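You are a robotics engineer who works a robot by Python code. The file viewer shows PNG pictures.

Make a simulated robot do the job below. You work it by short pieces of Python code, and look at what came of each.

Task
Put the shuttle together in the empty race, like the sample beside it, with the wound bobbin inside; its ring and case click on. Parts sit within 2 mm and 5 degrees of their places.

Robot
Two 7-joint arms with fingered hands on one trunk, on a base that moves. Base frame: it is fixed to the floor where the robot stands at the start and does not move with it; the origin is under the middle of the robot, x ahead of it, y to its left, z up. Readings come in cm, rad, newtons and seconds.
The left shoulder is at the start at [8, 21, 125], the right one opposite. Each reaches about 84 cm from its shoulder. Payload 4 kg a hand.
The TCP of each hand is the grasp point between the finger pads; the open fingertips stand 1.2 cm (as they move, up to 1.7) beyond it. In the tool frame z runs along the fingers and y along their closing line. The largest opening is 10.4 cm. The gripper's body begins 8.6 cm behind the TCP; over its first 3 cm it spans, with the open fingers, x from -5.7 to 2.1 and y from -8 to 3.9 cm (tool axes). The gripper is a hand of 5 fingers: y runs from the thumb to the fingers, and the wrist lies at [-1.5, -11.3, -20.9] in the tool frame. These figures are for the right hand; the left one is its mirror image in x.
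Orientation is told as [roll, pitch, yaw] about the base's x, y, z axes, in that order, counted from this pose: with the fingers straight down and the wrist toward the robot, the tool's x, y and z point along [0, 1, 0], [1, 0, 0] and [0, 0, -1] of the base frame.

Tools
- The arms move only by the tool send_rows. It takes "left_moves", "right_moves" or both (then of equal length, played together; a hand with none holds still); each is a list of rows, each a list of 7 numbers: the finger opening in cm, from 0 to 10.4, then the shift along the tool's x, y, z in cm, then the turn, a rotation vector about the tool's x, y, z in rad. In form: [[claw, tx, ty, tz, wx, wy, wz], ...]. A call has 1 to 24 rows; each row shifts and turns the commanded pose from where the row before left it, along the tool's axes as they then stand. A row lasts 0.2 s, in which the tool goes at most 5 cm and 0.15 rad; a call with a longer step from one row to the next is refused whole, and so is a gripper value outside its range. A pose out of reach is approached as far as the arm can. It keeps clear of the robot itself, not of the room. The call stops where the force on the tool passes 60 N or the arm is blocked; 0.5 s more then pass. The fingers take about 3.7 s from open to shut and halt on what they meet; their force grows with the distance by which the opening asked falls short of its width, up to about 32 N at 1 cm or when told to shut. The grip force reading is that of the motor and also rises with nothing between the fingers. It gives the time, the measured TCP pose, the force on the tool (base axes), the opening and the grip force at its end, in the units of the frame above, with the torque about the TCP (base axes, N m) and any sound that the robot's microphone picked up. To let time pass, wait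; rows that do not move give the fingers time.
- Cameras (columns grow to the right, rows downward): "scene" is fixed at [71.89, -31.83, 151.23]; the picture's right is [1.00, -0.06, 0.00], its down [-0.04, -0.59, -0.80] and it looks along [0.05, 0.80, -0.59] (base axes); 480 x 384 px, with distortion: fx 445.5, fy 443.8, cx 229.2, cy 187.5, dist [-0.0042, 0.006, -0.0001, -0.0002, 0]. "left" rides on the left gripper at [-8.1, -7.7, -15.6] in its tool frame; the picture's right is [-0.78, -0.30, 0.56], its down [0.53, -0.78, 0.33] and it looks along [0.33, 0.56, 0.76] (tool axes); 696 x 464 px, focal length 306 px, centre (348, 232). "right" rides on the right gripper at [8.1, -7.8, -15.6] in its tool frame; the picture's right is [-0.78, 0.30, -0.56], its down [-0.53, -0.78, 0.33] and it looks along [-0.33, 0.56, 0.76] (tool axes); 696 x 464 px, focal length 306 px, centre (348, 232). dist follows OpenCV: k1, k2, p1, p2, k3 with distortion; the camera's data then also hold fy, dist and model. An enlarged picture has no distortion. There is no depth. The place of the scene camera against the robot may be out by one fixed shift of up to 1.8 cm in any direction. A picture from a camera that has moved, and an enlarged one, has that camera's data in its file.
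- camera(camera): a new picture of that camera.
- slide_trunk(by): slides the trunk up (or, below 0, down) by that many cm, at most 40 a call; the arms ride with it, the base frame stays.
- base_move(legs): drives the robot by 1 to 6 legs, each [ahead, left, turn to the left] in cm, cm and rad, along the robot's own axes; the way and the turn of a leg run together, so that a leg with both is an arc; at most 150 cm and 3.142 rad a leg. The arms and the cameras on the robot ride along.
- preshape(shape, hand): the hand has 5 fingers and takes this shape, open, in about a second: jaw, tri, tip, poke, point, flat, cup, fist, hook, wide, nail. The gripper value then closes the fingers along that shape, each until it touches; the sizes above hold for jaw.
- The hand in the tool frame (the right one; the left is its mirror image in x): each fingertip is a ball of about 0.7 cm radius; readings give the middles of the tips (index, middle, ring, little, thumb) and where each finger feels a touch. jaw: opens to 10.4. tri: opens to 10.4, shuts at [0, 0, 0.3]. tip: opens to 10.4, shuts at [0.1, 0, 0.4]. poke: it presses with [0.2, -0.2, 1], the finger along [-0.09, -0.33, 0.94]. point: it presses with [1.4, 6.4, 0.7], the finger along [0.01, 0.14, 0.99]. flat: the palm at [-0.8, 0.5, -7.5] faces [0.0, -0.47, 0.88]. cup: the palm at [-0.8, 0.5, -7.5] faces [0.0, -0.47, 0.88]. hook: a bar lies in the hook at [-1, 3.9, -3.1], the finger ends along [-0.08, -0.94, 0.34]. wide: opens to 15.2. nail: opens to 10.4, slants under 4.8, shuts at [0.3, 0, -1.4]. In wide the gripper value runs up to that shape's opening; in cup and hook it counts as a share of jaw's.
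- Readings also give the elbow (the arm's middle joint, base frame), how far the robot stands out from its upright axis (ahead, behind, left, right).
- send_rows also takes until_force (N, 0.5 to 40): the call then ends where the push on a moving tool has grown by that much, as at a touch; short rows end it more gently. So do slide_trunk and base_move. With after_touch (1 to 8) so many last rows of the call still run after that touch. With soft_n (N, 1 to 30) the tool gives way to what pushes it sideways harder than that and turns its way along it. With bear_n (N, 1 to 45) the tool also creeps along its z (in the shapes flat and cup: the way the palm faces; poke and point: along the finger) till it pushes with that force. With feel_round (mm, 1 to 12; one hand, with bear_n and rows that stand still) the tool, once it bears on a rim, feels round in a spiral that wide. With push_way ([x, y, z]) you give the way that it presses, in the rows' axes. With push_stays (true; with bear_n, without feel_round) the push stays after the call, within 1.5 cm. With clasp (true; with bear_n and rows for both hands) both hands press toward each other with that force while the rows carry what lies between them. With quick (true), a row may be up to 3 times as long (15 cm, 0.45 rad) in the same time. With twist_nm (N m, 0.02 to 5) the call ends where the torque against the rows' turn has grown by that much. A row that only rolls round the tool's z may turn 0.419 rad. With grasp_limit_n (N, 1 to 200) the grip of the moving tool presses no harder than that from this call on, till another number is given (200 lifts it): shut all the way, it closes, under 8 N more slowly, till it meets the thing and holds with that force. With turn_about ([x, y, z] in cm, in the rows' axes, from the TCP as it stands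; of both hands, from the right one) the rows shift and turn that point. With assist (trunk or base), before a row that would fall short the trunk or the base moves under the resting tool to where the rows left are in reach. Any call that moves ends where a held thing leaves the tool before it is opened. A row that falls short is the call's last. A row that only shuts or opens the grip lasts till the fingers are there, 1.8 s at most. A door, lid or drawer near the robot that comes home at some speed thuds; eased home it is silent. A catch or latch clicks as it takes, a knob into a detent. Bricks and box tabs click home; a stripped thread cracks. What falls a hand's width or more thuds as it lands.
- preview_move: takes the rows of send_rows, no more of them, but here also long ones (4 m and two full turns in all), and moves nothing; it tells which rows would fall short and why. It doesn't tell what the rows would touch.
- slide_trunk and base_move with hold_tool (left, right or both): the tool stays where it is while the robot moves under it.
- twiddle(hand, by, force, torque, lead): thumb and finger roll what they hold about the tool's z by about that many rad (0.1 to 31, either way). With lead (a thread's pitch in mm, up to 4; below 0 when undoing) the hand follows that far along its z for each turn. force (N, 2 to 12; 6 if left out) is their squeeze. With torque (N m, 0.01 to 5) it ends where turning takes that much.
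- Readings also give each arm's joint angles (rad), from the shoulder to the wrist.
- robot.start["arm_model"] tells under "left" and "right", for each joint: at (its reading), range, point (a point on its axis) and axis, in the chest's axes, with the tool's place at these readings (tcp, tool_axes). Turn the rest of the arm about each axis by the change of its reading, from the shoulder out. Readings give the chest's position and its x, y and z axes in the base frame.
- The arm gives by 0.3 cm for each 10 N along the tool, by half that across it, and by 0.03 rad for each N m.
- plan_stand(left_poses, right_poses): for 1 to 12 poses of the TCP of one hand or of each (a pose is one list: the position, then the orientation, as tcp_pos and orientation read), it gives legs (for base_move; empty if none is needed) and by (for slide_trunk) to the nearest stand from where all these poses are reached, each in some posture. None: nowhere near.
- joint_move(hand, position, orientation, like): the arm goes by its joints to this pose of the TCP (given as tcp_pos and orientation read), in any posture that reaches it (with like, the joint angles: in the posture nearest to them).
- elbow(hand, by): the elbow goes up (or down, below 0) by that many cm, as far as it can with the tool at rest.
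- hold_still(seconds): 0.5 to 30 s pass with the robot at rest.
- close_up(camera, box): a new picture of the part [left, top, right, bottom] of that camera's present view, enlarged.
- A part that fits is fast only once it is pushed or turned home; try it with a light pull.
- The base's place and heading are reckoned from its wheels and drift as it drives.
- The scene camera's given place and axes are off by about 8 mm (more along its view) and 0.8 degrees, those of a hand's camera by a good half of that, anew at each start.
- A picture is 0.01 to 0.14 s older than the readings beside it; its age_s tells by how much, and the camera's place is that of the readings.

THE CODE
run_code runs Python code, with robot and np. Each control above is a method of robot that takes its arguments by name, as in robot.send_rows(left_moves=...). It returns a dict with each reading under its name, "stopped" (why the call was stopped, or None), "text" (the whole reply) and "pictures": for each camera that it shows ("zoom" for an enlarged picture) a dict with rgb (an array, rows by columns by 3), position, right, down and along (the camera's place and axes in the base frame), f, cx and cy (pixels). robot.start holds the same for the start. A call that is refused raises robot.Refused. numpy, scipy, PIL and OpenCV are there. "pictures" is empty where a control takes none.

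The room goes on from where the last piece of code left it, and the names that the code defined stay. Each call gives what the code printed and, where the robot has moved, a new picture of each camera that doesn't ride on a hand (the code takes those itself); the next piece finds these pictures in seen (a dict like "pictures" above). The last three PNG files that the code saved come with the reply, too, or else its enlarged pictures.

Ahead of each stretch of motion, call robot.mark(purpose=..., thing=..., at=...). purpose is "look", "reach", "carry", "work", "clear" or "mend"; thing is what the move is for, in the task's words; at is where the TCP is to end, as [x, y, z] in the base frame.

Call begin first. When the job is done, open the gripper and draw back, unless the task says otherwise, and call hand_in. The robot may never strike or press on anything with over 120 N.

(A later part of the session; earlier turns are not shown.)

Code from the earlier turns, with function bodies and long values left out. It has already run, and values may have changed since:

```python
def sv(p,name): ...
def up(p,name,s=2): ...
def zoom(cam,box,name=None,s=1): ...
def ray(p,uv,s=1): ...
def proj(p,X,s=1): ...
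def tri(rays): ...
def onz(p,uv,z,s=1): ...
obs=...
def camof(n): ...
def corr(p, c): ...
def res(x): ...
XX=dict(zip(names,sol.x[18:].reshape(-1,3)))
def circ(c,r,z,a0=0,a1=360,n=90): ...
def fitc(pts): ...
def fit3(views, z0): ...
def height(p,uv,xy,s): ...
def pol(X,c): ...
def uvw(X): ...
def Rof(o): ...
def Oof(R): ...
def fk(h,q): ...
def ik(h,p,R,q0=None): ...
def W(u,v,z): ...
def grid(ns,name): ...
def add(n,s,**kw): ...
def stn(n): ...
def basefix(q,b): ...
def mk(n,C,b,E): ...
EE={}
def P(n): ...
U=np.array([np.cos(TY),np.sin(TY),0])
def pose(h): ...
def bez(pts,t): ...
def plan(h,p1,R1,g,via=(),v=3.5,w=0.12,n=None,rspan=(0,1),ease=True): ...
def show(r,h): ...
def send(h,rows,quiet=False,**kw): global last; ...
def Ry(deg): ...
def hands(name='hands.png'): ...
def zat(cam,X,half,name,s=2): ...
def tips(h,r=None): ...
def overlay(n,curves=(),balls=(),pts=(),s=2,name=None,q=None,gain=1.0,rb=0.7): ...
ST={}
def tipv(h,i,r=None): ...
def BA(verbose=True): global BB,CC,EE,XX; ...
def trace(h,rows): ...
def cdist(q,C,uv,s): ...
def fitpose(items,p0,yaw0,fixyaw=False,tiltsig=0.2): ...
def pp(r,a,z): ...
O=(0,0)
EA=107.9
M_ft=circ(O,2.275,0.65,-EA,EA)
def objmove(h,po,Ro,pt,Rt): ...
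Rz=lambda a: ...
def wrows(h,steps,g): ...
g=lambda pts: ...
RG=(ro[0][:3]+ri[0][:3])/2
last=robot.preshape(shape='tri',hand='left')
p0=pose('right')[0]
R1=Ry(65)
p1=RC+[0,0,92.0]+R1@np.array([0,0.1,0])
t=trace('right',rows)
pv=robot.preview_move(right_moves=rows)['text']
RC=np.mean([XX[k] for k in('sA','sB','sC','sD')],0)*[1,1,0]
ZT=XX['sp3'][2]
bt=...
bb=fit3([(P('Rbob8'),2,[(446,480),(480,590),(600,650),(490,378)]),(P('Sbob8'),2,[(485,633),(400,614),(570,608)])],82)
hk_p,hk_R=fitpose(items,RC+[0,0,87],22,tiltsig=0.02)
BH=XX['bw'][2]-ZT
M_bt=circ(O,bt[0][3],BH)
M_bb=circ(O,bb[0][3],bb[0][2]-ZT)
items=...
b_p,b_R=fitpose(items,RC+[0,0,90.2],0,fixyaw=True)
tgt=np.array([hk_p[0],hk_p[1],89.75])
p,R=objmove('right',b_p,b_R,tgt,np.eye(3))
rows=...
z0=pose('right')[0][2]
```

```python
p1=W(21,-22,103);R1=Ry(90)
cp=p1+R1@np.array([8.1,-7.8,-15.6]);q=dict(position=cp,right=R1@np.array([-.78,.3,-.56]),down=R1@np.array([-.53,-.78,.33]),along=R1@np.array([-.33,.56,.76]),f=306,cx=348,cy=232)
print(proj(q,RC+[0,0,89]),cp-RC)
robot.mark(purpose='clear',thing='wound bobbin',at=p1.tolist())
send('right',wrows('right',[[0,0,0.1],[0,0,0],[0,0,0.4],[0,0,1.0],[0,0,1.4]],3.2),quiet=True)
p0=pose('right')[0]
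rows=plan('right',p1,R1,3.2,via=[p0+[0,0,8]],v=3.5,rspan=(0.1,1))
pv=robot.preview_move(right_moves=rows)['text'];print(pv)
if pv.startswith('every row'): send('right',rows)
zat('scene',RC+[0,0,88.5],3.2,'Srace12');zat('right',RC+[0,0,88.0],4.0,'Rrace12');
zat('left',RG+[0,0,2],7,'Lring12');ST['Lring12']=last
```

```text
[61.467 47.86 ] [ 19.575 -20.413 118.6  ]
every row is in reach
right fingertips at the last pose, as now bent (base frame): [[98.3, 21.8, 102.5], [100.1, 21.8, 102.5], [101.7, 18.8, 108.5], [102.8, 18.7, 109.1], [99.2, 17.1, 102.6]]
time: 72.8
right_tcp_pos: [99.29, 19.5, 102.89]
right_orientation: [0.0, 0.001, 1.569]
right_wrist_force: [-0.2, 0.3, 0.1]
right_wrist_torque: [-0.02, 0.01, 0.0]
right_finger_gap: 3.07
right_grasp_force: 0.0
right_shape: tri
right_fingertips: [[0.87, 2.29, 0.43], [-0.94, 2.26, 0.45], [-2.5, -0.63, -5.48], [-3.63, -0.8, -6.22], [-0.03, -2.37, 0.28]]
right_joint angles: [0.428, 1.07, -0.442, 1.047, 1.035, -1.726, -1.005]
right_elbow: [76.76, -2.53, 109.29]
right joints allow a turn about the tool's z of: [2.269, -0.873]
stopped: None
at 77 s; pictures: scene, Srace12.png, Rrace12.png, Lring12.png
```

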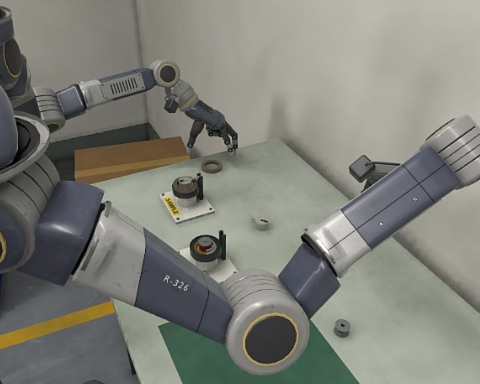

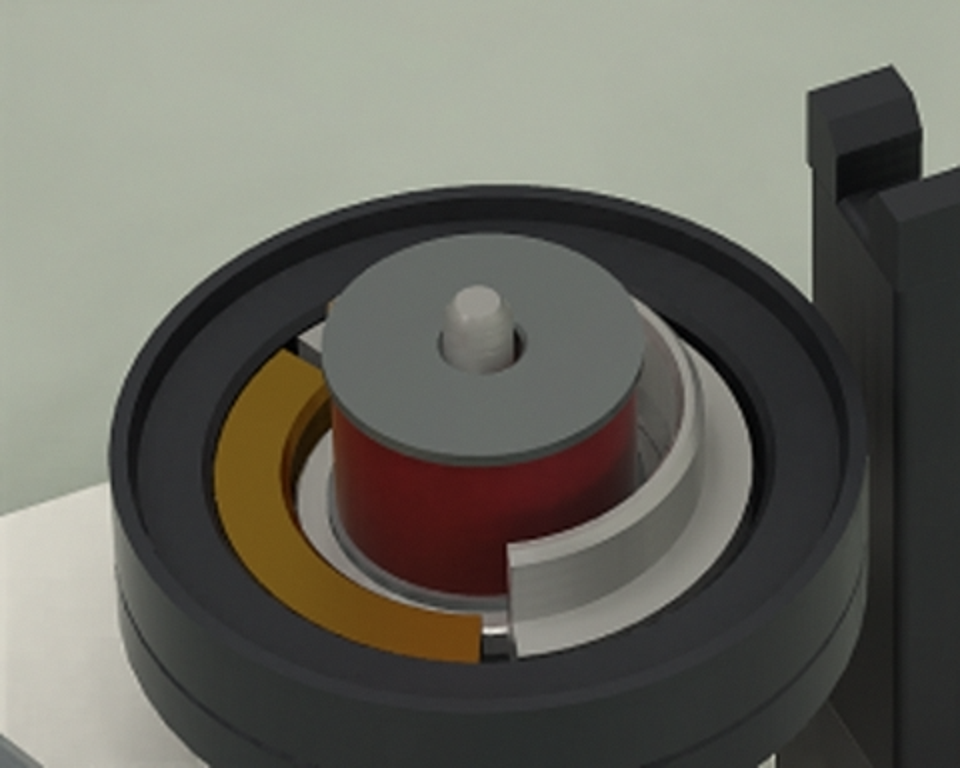

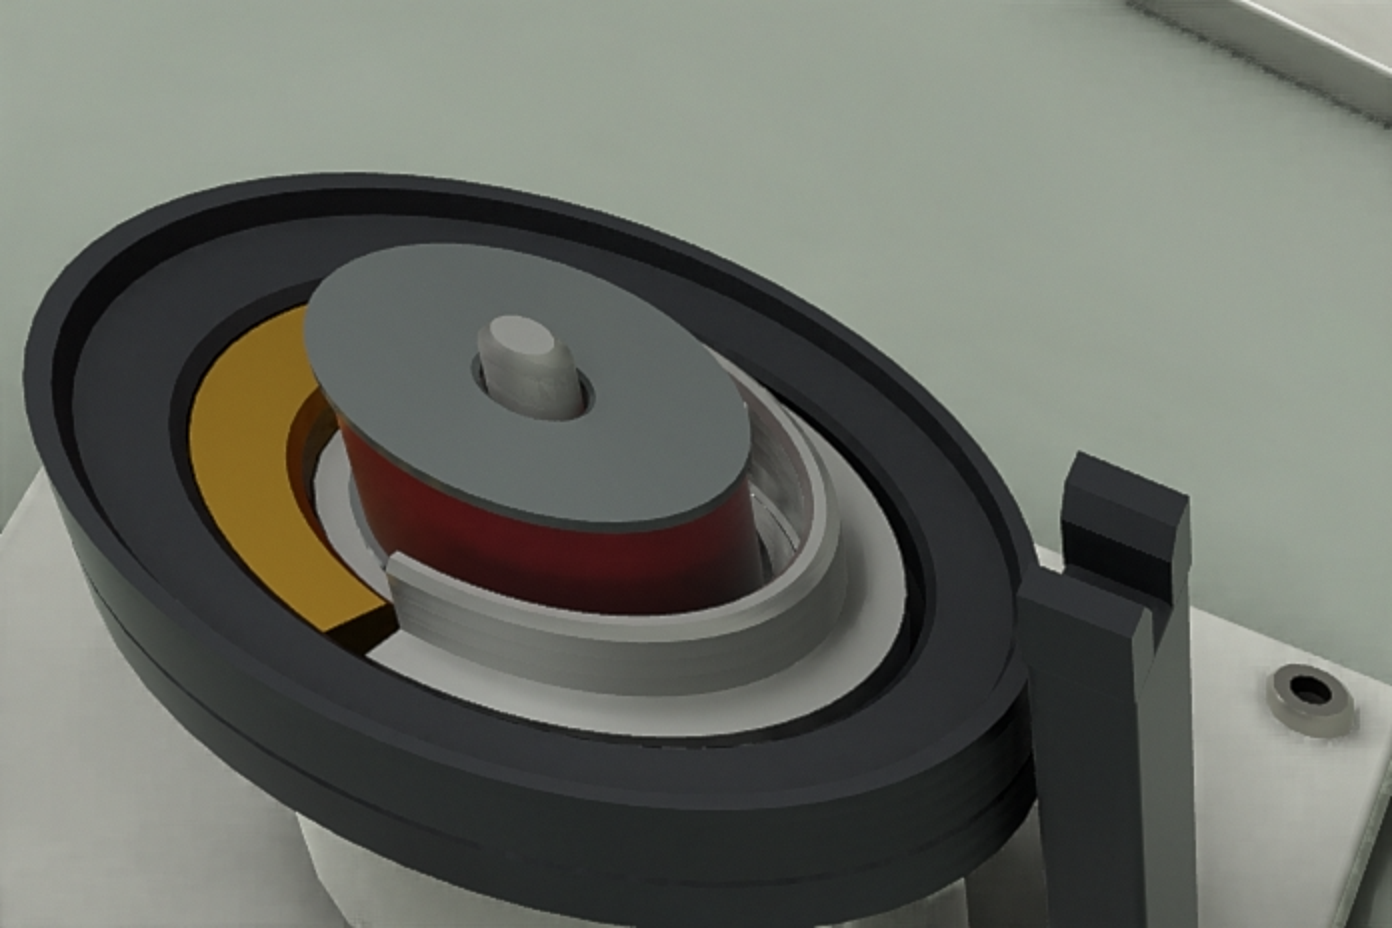

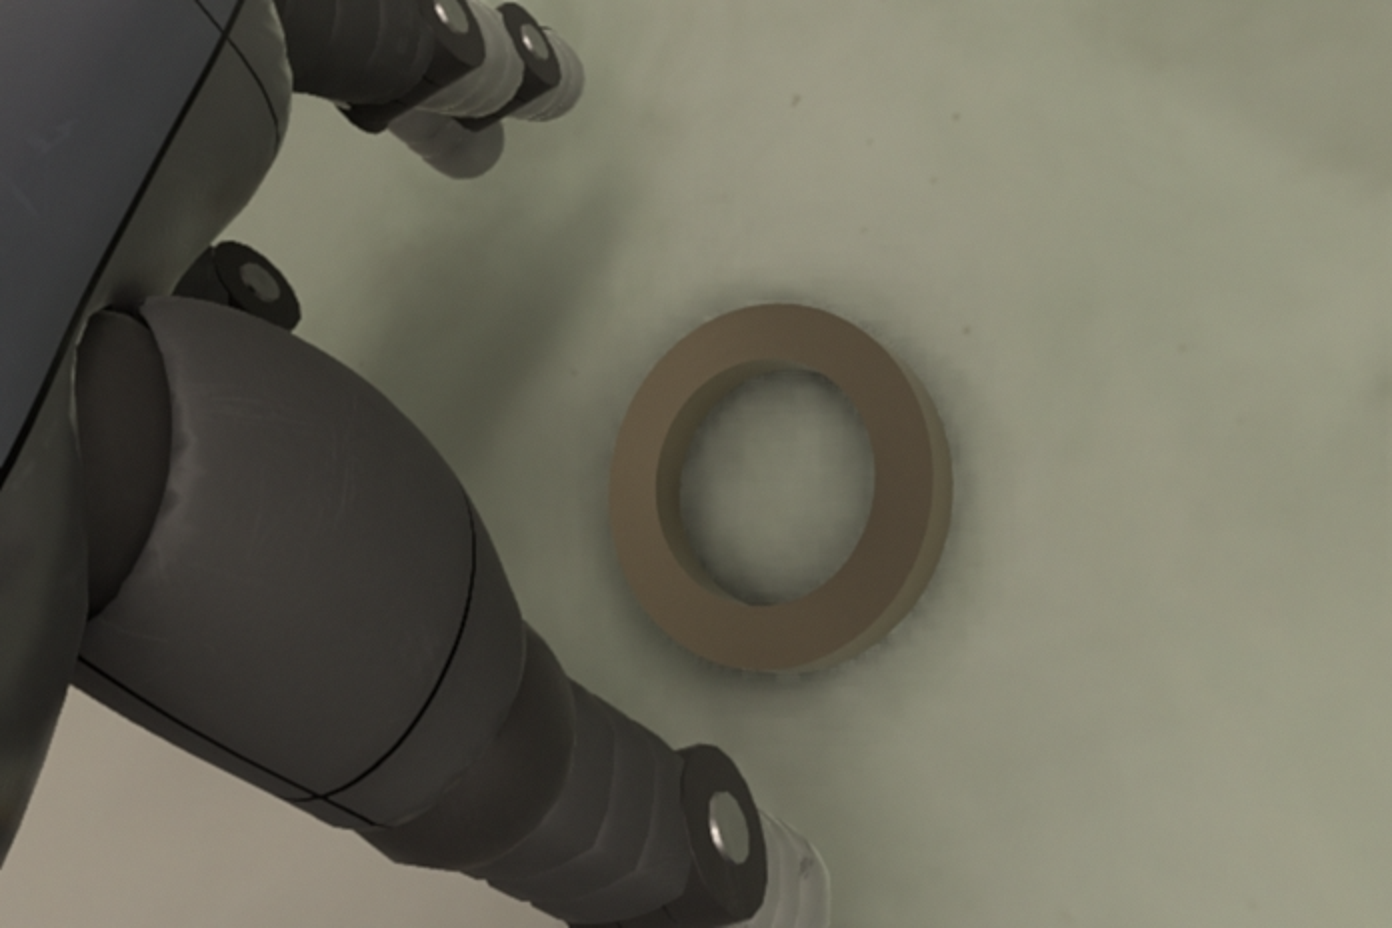

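```python
ro=fit3([(P('ring'),2,[(219,345),(470,205),(722,340),(470,482)]),(P('Lring'),1,[(100,270),(130,152),(130,370),(205,403),(330,320),(385,170)]),(P('Lring1'),1,g([(853,700),(1055,520),(1226,675),(1030,852)]))],82.8)
RG=ro[0][:3];print(ro,ZT,fitc([onz(P('Lring12'),uv,RG[2],2) for uv in [(610,500),(785,303),(932,480),(765,668)]]))
c2=fitc([onz(P('Lring12'),uv,RG[2],2) for uv in [(610,500),(785,303),(932,480),(765,668)]])[0]
R=Ry(-12);p=np.array([c2[0],c2[1],ZT+1.7])+R@np.array([-0.04,0.12,0])
robot.mark(purpose='reach',thing='ring',at=(p-[0,0,0.5]).tolist())
rows=plan('left',p,R,6.7,v=0.8)+[[6.7,0,0,0.1,0,0,0]]*7
send('left',rows,until_force=2.5);print(p)
zat('scene',RG+[0,0,0.3],4.4,'Sring13');zat('left',RG,5.5,'Lring13');ST['Lring13']=last
```

```text
(array([73.967, 69.194, 82.883,  2.897]), np.float64(0.025)) 81.95388788997563 (array([74.005, 69.181]), np.float64(2.898), np.float64(0.003))
time: 81.2
left_tcp_pos: [74.17, 69.13, 83.11]
left_orientation: [0.004, 0.001, -0.213]
left_wrist_force: [0.4, -1.2, 0.3]
left_wrist_torque: [0.0, -0.05, -0.04]
left_finger_gap: 6.7
left_grasp_force: 0.0
left_shape: tri
left_fingertips: [[-0.8, 4.0, 0.39], [0.94, 4.12, 0.42], [2.43, -0.69, -5.57], [3.59, -0.78, -6.2], [0.0, -4.02, 0.28]]
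left_touch: [-, [1.22, 4.02, 1.21], -, -, -]
left_joint angles: [1.103, 0.805, -1.171, 1.147, 1.182, -1.058, -0.82]
left_elbow: [36.28, 60.05, 103.93]
left joints allow a turn about the tool's z of: [1.047, -3.142]
stopped in row 14 (left hand): the force on the tool changed by as much as was asked; the commanded pose now lies on the row's line, as far along as the tool got
stopped: stopped in row 14 (left hand): the force on the tool changed by as much as was asked; the commanded pose now lies on the row's line, as far along as the tool got

[74.114 69.117 83.654]
at 81 s; pictures: scene, Sring13.png, Lring13.png
```

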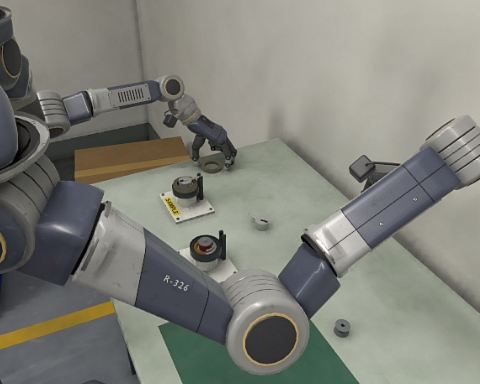

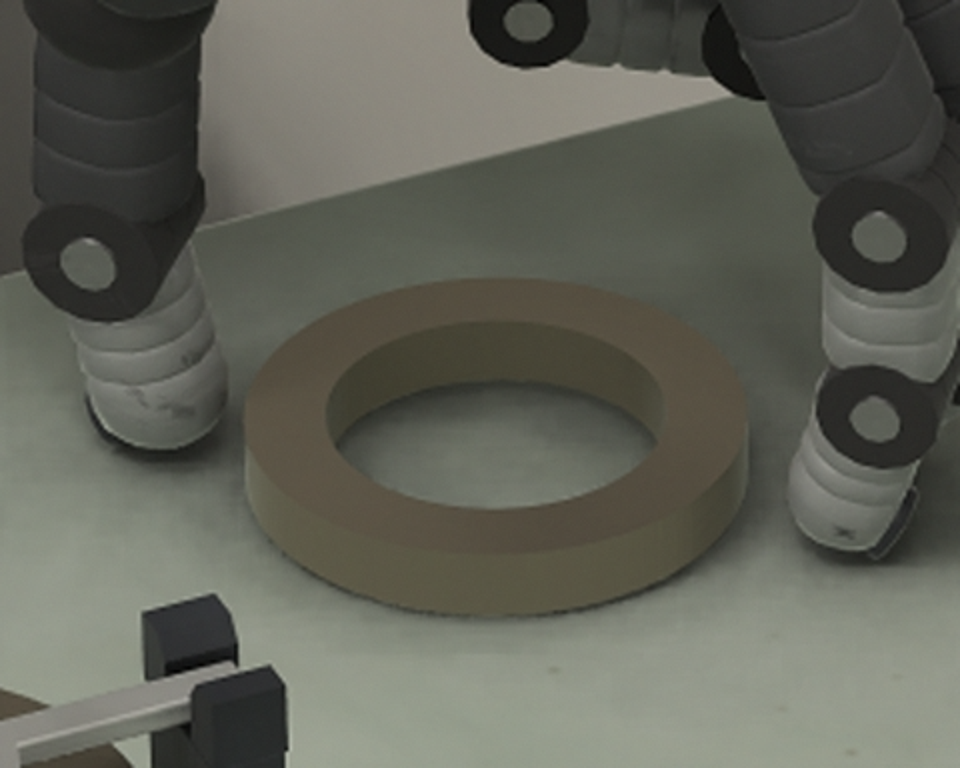

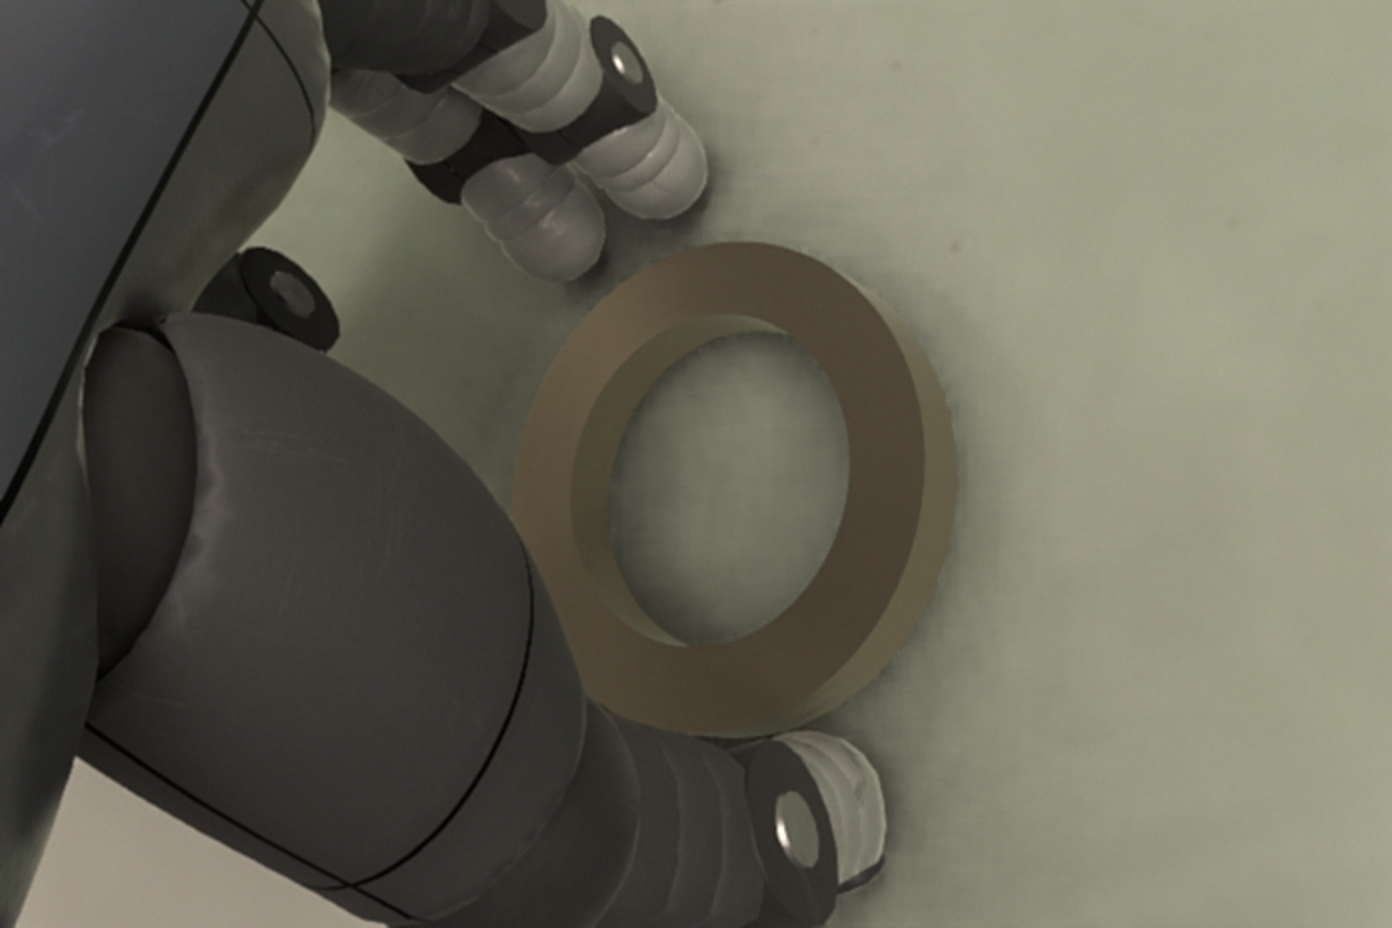

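```python
send('left',[[6.2,0,-0.08,0,0,0,0],[0,0,0,0,0,0,0],[0,0,0,0,0,0,0]],grasp_limit_n=9)
zat('scene',RG+[0,0,0.3],4.4,'Sring14');zat('left',RG,5.5,'Lring14');ST['Lring14']=last
```

```text
time: 82.4
left_tcp_pos: [74.12, 69.08, 83.23]
left_orientation: [0.004, 0.001, -0.213]
left_wrist_force: [0.2, -0.2, 0.5]
left_mean force: [0.26, -0.37, -0.06]
left_wrist_torque: [0.01, -0.04, 0.01]
left_finger_gap: 5.15
left_grasp_force: 9.1
left_shape: tri
left_fingertips: [[-0.84, 3.4, 0.42], [0.89, 3.27, 0.44], [2.41, -0.74, -6.28], [3.61, -0.65, -6.93], [0.01, -3.27, 0.37]]
left_touch: [[-0.77, 2.93, 0.51], [0.68, 2.73, 0.4], -, -, [-0.06, -2.74, 0.35]]
left_joint angles: [1.108, 0.803, -1.173, 1.152, 1.18, -1.059, -0.82]
left_elbow: [35.67, 60.24, 103.63]
left joints allow a turn about the tool's z of: [1.222, -3.142]
stopped: None
at 82 s; pictures: scene, Sring14.png, Lring14.png
```

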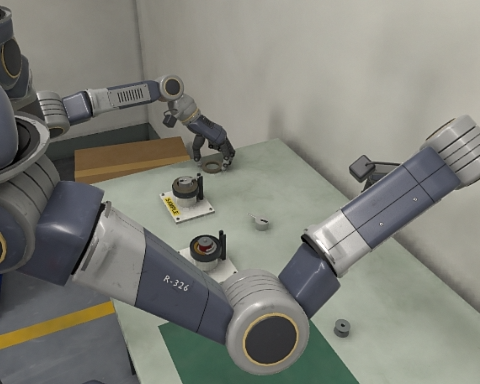

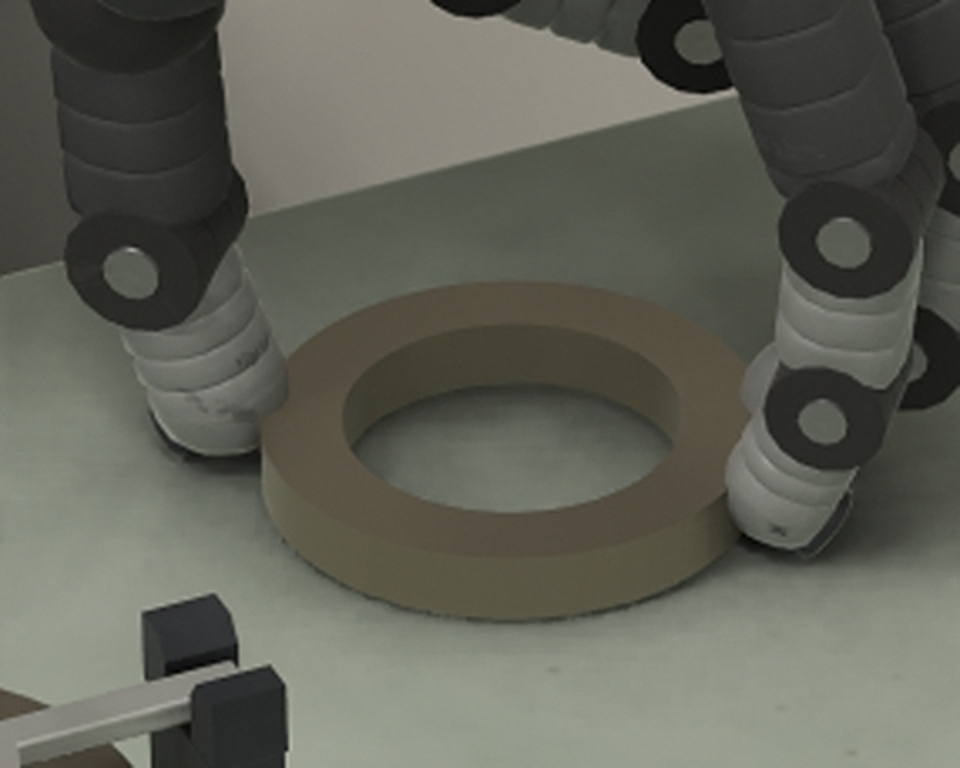

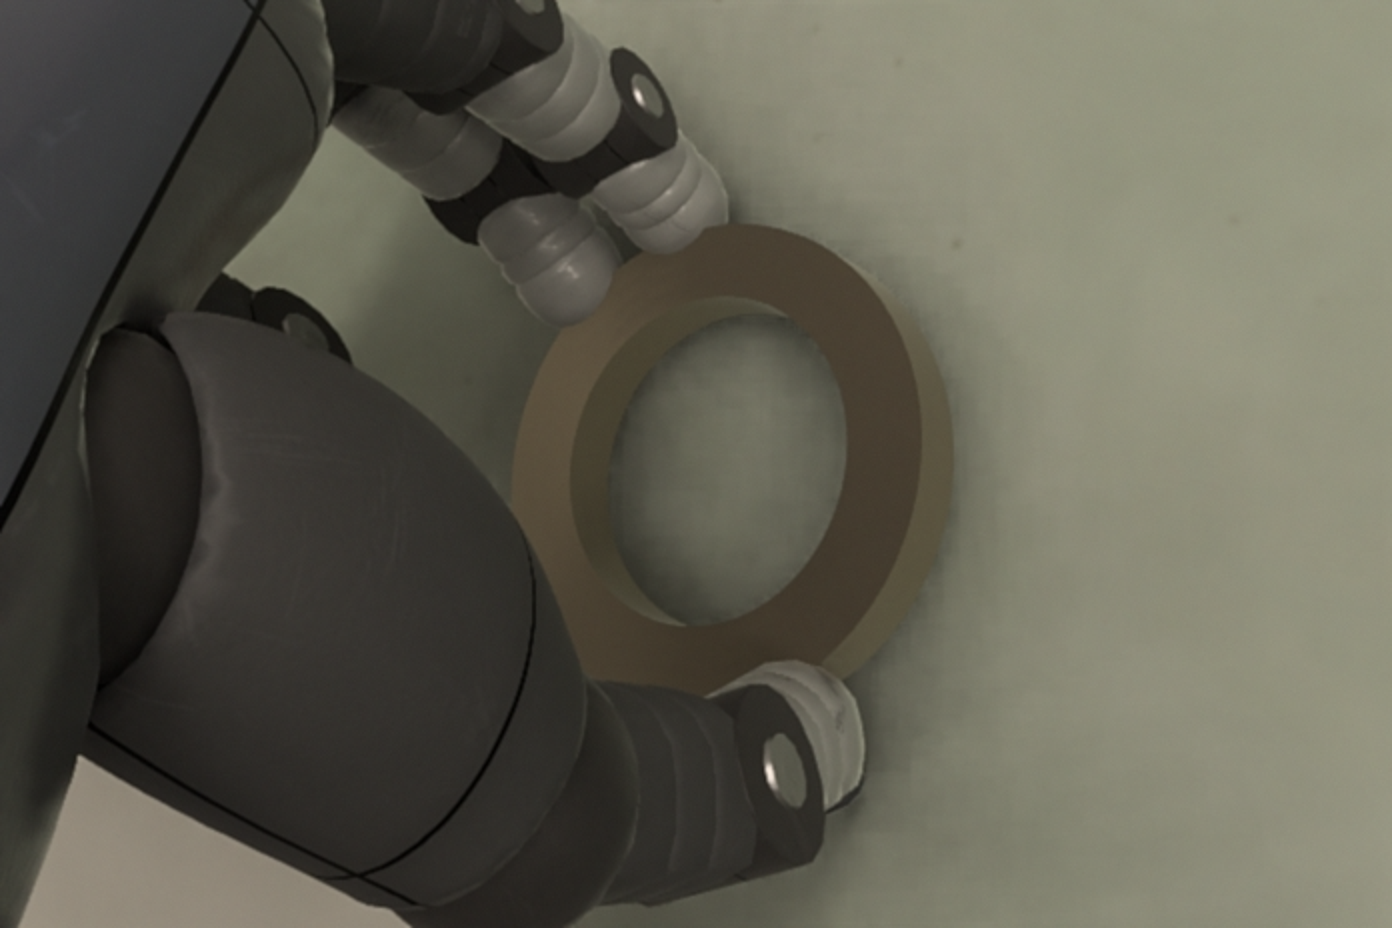

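```python
p0=pose('left')[0];R1=Ry(-40);p1=RC+[0,0,90.9]-R1@np.array([0,0.08,0])
rows=plan('left',p1,R1,0,via=[p0+[0,0,20],p1+[0,0,8],p1+[0,0,6]],v=3.2,rspan=(0.1,0.85))
t=trace('left',rows);print(np.c_[np.linalg.norm((t-(XX['spin']+3.7*U))[:,:2],axis=1),np.linalg.norm((t-W(3.75,0,0))[:,:2],axis=1),t[:,2]-1.25].T.round(1))
pv=robot.preview_move(left_moves=rows)['text'];print(pv)
ok=all(z>92 or dd>9 for dd,z in zip(np.linalg.norm((t-(XX['spin']+2*U))[:,:2],axis=1),t[:,2]-1.25))
if pv.startswith('every row') and ok:
    robot.mark(purpose='carry',thing='ring',at=(RC+[0,0,88.9]).tolist())
    send('left',rows);print(p1)
    zat('scene',RC+[0,0,89],3.8,'Srace15');zat('left',RC+[0,0,87],7,'Lrace15');ST['Lrace15']=last
    zat('right',RC+[0,0,88.5],4.5,'Rrace15');
```

```text
[[15.  14.8 14.4 13.6 12.4 10.6  8.4  5.9  3.5  2.5  4.2  7.   9.9 12.7 15.4 17.8 19.9 21.5 22.2 22.3 22.3]
 [35.5 35.3 34.9 34.1 32.9 31.  28.8 26.2 23.4 20.4 17.4 14.4 11.5  8.8  6.4  4.5  3.5  3.5  3.7  3.8  3.8]
 [82.9 84.2 85.9 87.7 89.6 91.4 93.  94.3 95.3 96.  96.5 96.7 96.8 96.6 96.3 95.6 94.7 93.4 91.9 90.6 89.6]]
every row is in reach
left fingertips at the last pose, as now bent (base frame): [[73.4, 29.5, 90.6], [74.4, 30.8, 90.6], [72.4, 34.6, 97.2], [73.1, 35.5, 97.8], [68.8, 34.4, 90.6]]
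time: 87.6
left_tcp_pos: [71.3, 32.28, 90.81]
left_orientation: [-0.004, -0.003, -0.689]
left_wrist_force: [0.4, 0.1, -1.8]
left_wrist_torque: [0.0, -0.02, -0.01]
left_finger_gap: 5.12
left_grasp_force: 9.0
left_shape: tri
left_fingertips: [[-0.84, 3.4, 0.42], [0.89, 3.27, 0.44], [2.55, -0.54, -6.46], [3.69, -0.51, -7.07], [0.01, -3.27, 0.37]]
left_touch: [[-0.77, 2.85, 0.42], [0.75, 2.8, 0.4], -, -, [0.0, -2.73, 0.19]]
left_joint angles: [0.852, 0.661, -1.55, 1.946, 0.778, -1.232, -0.122]
left_elbow: [40.13, 56.71, 101.59]
left joints allow a turn about the tool's z of: [3.316, -1.571]
stopped: None

[71.201 32.211 90.9  ]
at 88 s; pictures: scene, Srace15.png, Lrace15.png, Rrace15.png
```

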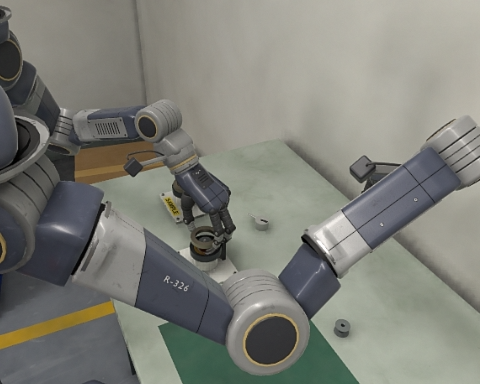

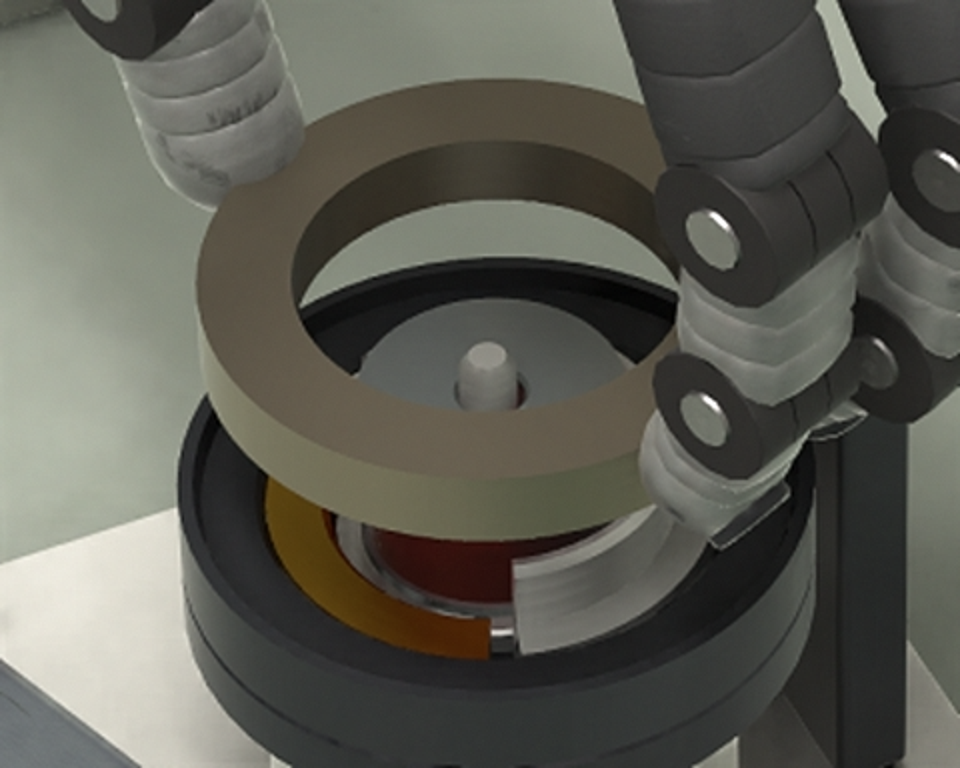

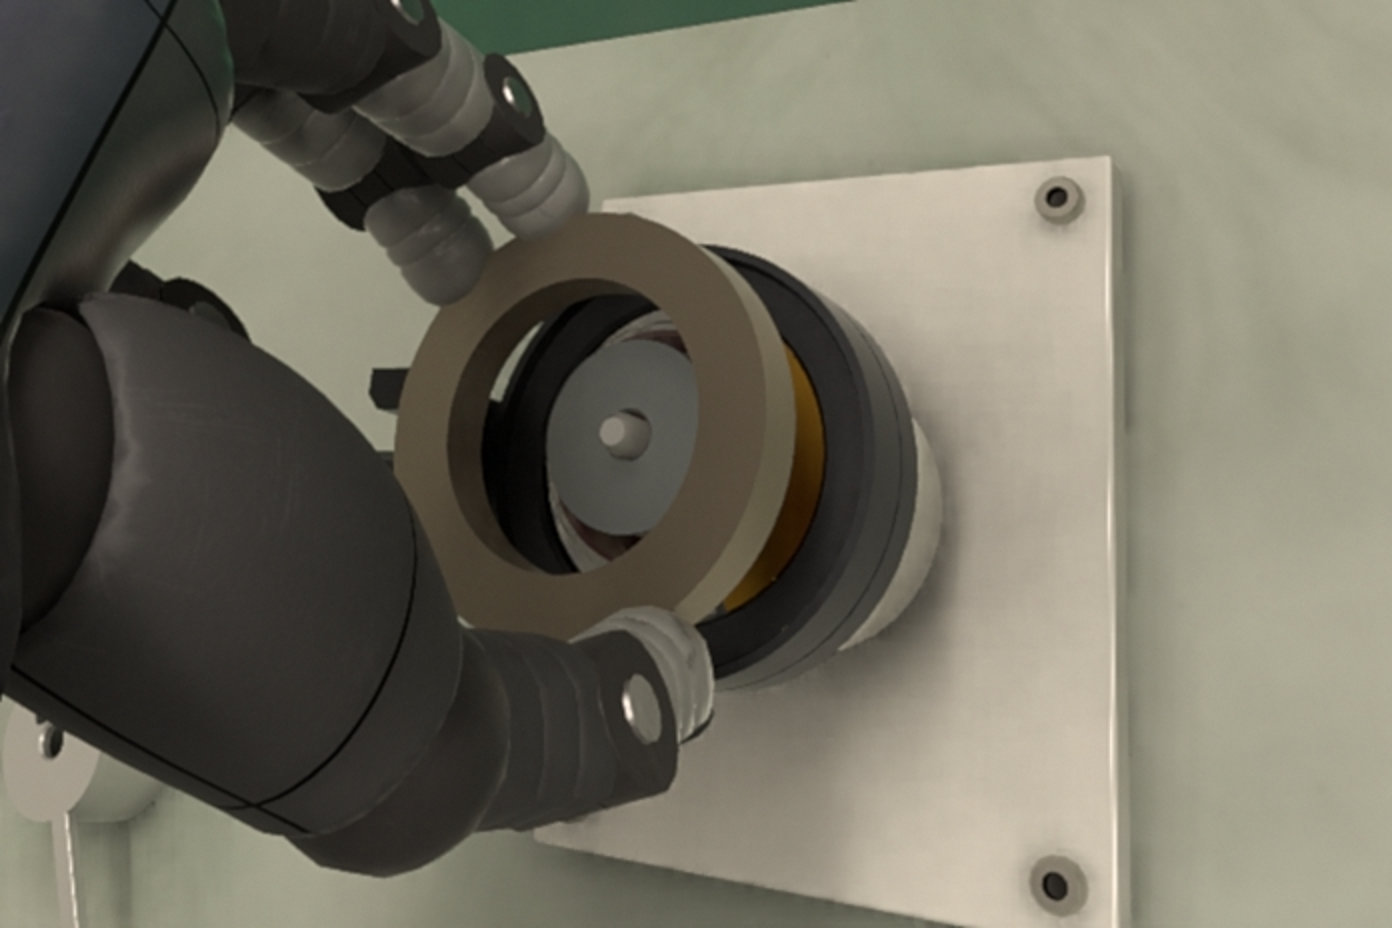

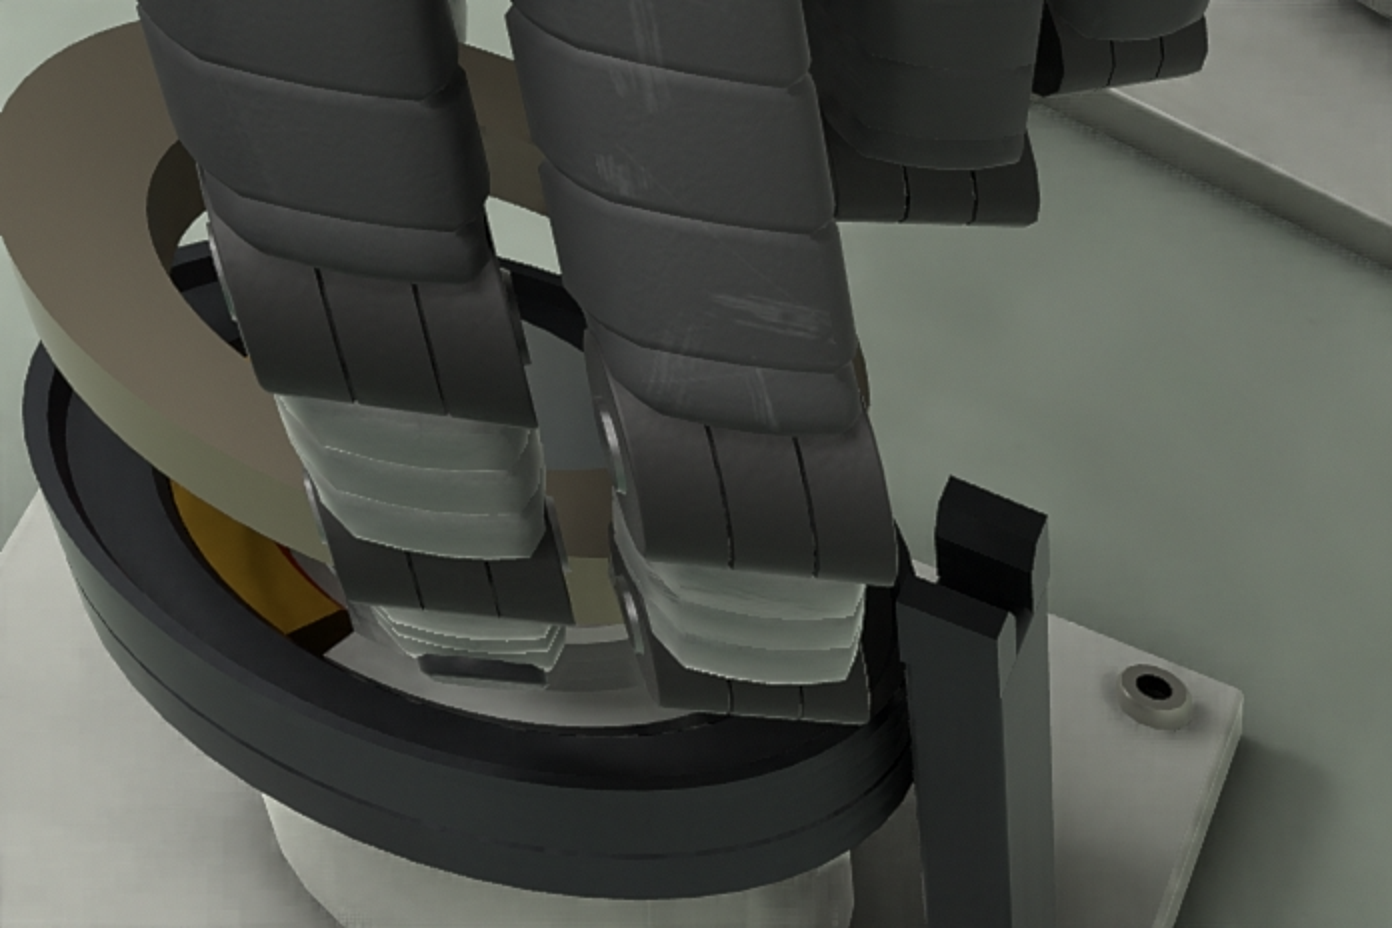

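```python
add('Lrace15',2,sB=(1056,197),sA=(1055,886),pin=(611,431))
add('Srace15',2,pin=(486,356));add('Rrace12',2,pin=(521,335),sD=(1311,689),d2o=(324,632),d2i=(386,604))
add('Rrace12',2,f1=(1080,451),f2=(1188,496),f3=(1132,638),f4=(1019,595))
add('Srace10',2,f1=(797,224),f2=(875,200))
add('Rrace1',2,f3=(865,375),f4=(832,448))
BA(False);print(EE[stn('Lrace15')],EE[stn('Rrace12')])
RC=np.mean([XX[k] for k in('sA','sB','sC','sD')],0)*[1,1,0];ZT=XX['sp3'][2];print(RC,ZT,XX['pin'],XX['spin'],[(pol(XX[k],RC),XX[k][2].round(2)) for k in('f1','f2','f3','f4')])
M_ro=circ(O,2.897,0.91);M_ri=circ(O,1.96,0.91);M_rb=circ(O,2.897,0.03);M_rib=circ(O,1.96,0.03)
items=[('Srace15',M_ro,[(197,280),(500,78),(380,96),(610,93),(490,478),(300,424),(380,461)]),('Srace15',M_ri,[(292,275),(500,140),(490,411),(360,379),(610,163)]),('Srace15',M_rb,[(490,541),(300,484),(380,523),(590,528)]),('Srace15',M_rib,[(500,199),(400,217),(600,218)]),
('Lrace15',M_ro,[(395,450),(605,212),(765,400),(740,515),(430,322)]),('Lrace15',M_ri,[(447,440),(595,279),(698,400),(560,574)]),('Lrace15',M_rb,[(795,420),(770,533)]),
('Rrace15',M_ro,[(50,56),(120,21),(100,369),(200,440),(590,557)]),('Rrace15',M_ri,[(146,205),(590,470)]),('Rrace15',M_rb,[(100,418),(200,496),(590,625)])]
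r_p,r_R=fitpose(items,RC+[0,0,89.6],0,fixyaw=True);print(r_p-RC,r_R[:,2])
items=[('Srace12',circ(O,3.18,0),[(108,460),(490,184),(868,455),(250,241),(730,247),(490,711)]),('Rrace12',circ(O,3.18,0),[(24,380),(360,172),(700,250),(900,378),(1030,545),(720,810)]),('Lrace5',circ(O,3.18,0),[(780,137),(650,171),(900,163),(740,838),(600,797)]),('Rrace10',circ(O,3.18,0),[(610,179),(630,872),(320,500)])]
print(fitpose(items,RC+[0,0,87.9],0,fixyaw=True,tiltsig=0.003)[0]-RC)
```

```text
cost 57.287724472698386 {'left': array([-0.024, -0.22 , -0.522, -0.006,  0.   , -0.004]), 'right': array([ 0.316, -0.139, -0.21 , -0.   ,  0.004, -0.003]), 'scene': array([-1.023,  1.542, -1.156,  0.002,  0.015, -0.001])} [-0.104 -0.212 -0.013]
[ 0.041  0.023  0.031 -0.     0.001  0.002] [-0.017 -0.022 -0.02   0.    -0.     0.   ]
[71.276 32.158  0.   ] 81.95589200932807 [71.216 32.097 89.538] [67.116 53.121 89.537] [((np.float64(3.54), np.float64(37.1)), np.float64(89.76)), ((np.float64(4.301), np.float64(34.3)), np.float64(89.76)), ((np.float64(4.313), np.float64(10.0)), np.float64(89.79)), ((np.float64(3.541), np.float64(7.2)), np.float64(89.78))]
pos [71.277 32.222 89.652] +- [0.007 0.01  0.009] tilt/yaw deg [0.095 0.336 0.075] +- [0.248 0.223 0.577]
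[[0.0, 0.01, 0.02, 0.01, -0.02, 0.07, 0.02], [-0.0, 0.02, -0.03, -0.01, -0.0], [0.01, 0.11, 0.06, 0.01], [-0.05, -0.04, -0.05], [0.03, -0.02, -0.03, -0.0, -0.01], [0.02, -0.01, -0.05, 0.02], [-0.02, -0.01], [0.02, -0.02, -0.03, -0.02, 0.0], [0.01, -0.03], [0.03, 0.07, 0.04]]
[ 0.001  0.064 89.652] [ 0.006 -0.002  1.   ]
pos [71.271 32.135 87.901] +- [0.009 0.01  0.016] tilt/yaw deg [ 0.008  0.118 -0.052] +- [0.155 0.207 0.575]
[[-0.02, -0.03, -0.03, -0.07, 0.03, 0.01], [-0.01, -0.01, 0.02, 0.08, -0.02, -0.05], [-0.02, -0.02, -0.03, -0.01, -0.02], [-0.03, 0.0, -0.04]]
[-0.005 -0.023 87.901]
at 88 s; pictures: none, as the robot has not moved
```

```python
z0=pose('left')[0][2]
send('left',wrows('left',[[0,-0.04,-0.3],[-0.01,-0.04,-0.45],[0,0,-0.4],[0,0,-0.3]]+[[0,0,-0.12]]*6,0),until_force=4);print(z0-pose('left')[0][2])
zat('scene',RC+[0,0,88.3],3.4,'Srace16');zat('left',RC+[0,0,88],4.5,'Lrace16');zat('right',RC+[0,0,88.3]-0.6*U,4.2,'Rrace16')
for n in('Srace16','Rrace16'): overlay(n,curves=[M_ro[::2]+RC+[0,0,87.65]],gain=1.3,name=n+'.png')
```

```text
time: 90.5
left_tcp_pos: [71.33, 32.32, 89.09]
left_orientation: [-0.005, -0.003, -0.691]
left_wrist_force: [-1.0, 0.9, 0.4]
left_wrist_torque: [0.01, 0.03, 0.01]
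left_finger_gap: 5.1
left_grasp_force: 8.8
left_shape: tri
left_fingertips: [[-0.76, 3.25, 0.43], [0.89, 3.27, 0.44], [2.55, -0.54, -6.46], [3.69, -0.51, -7.07], [0.01, -3.27, 0.37]]
left_touch: [[-0.76, 2.9, 0.47], [0.68, 2.84, 0.44], -, -, [-0.11, -2.81, 0.31]]
left_joint angles: [0.88, 0.627, -1.597, 1.911, 0.75, -1.185, -0.155]
left_elbow: [39.56, 56.32, 100.87]
left joints allow a turn about the tool's z of: [3.316, -1.745]
stopped in row 10 (left hand): the force on the tool changed by as much as was asked; the commanded pose now lies on the row's line, as far along as the tool got
stopped: stopped in row 10 (left hand): the force on the tool changed by as much as was asked; the commanded pose now lies on the row's line, as far along as the tool got

1.7199999999999989
at 91 s; pictures: scene, Lrace16.png, Srace16.png, Rrace16.png
```

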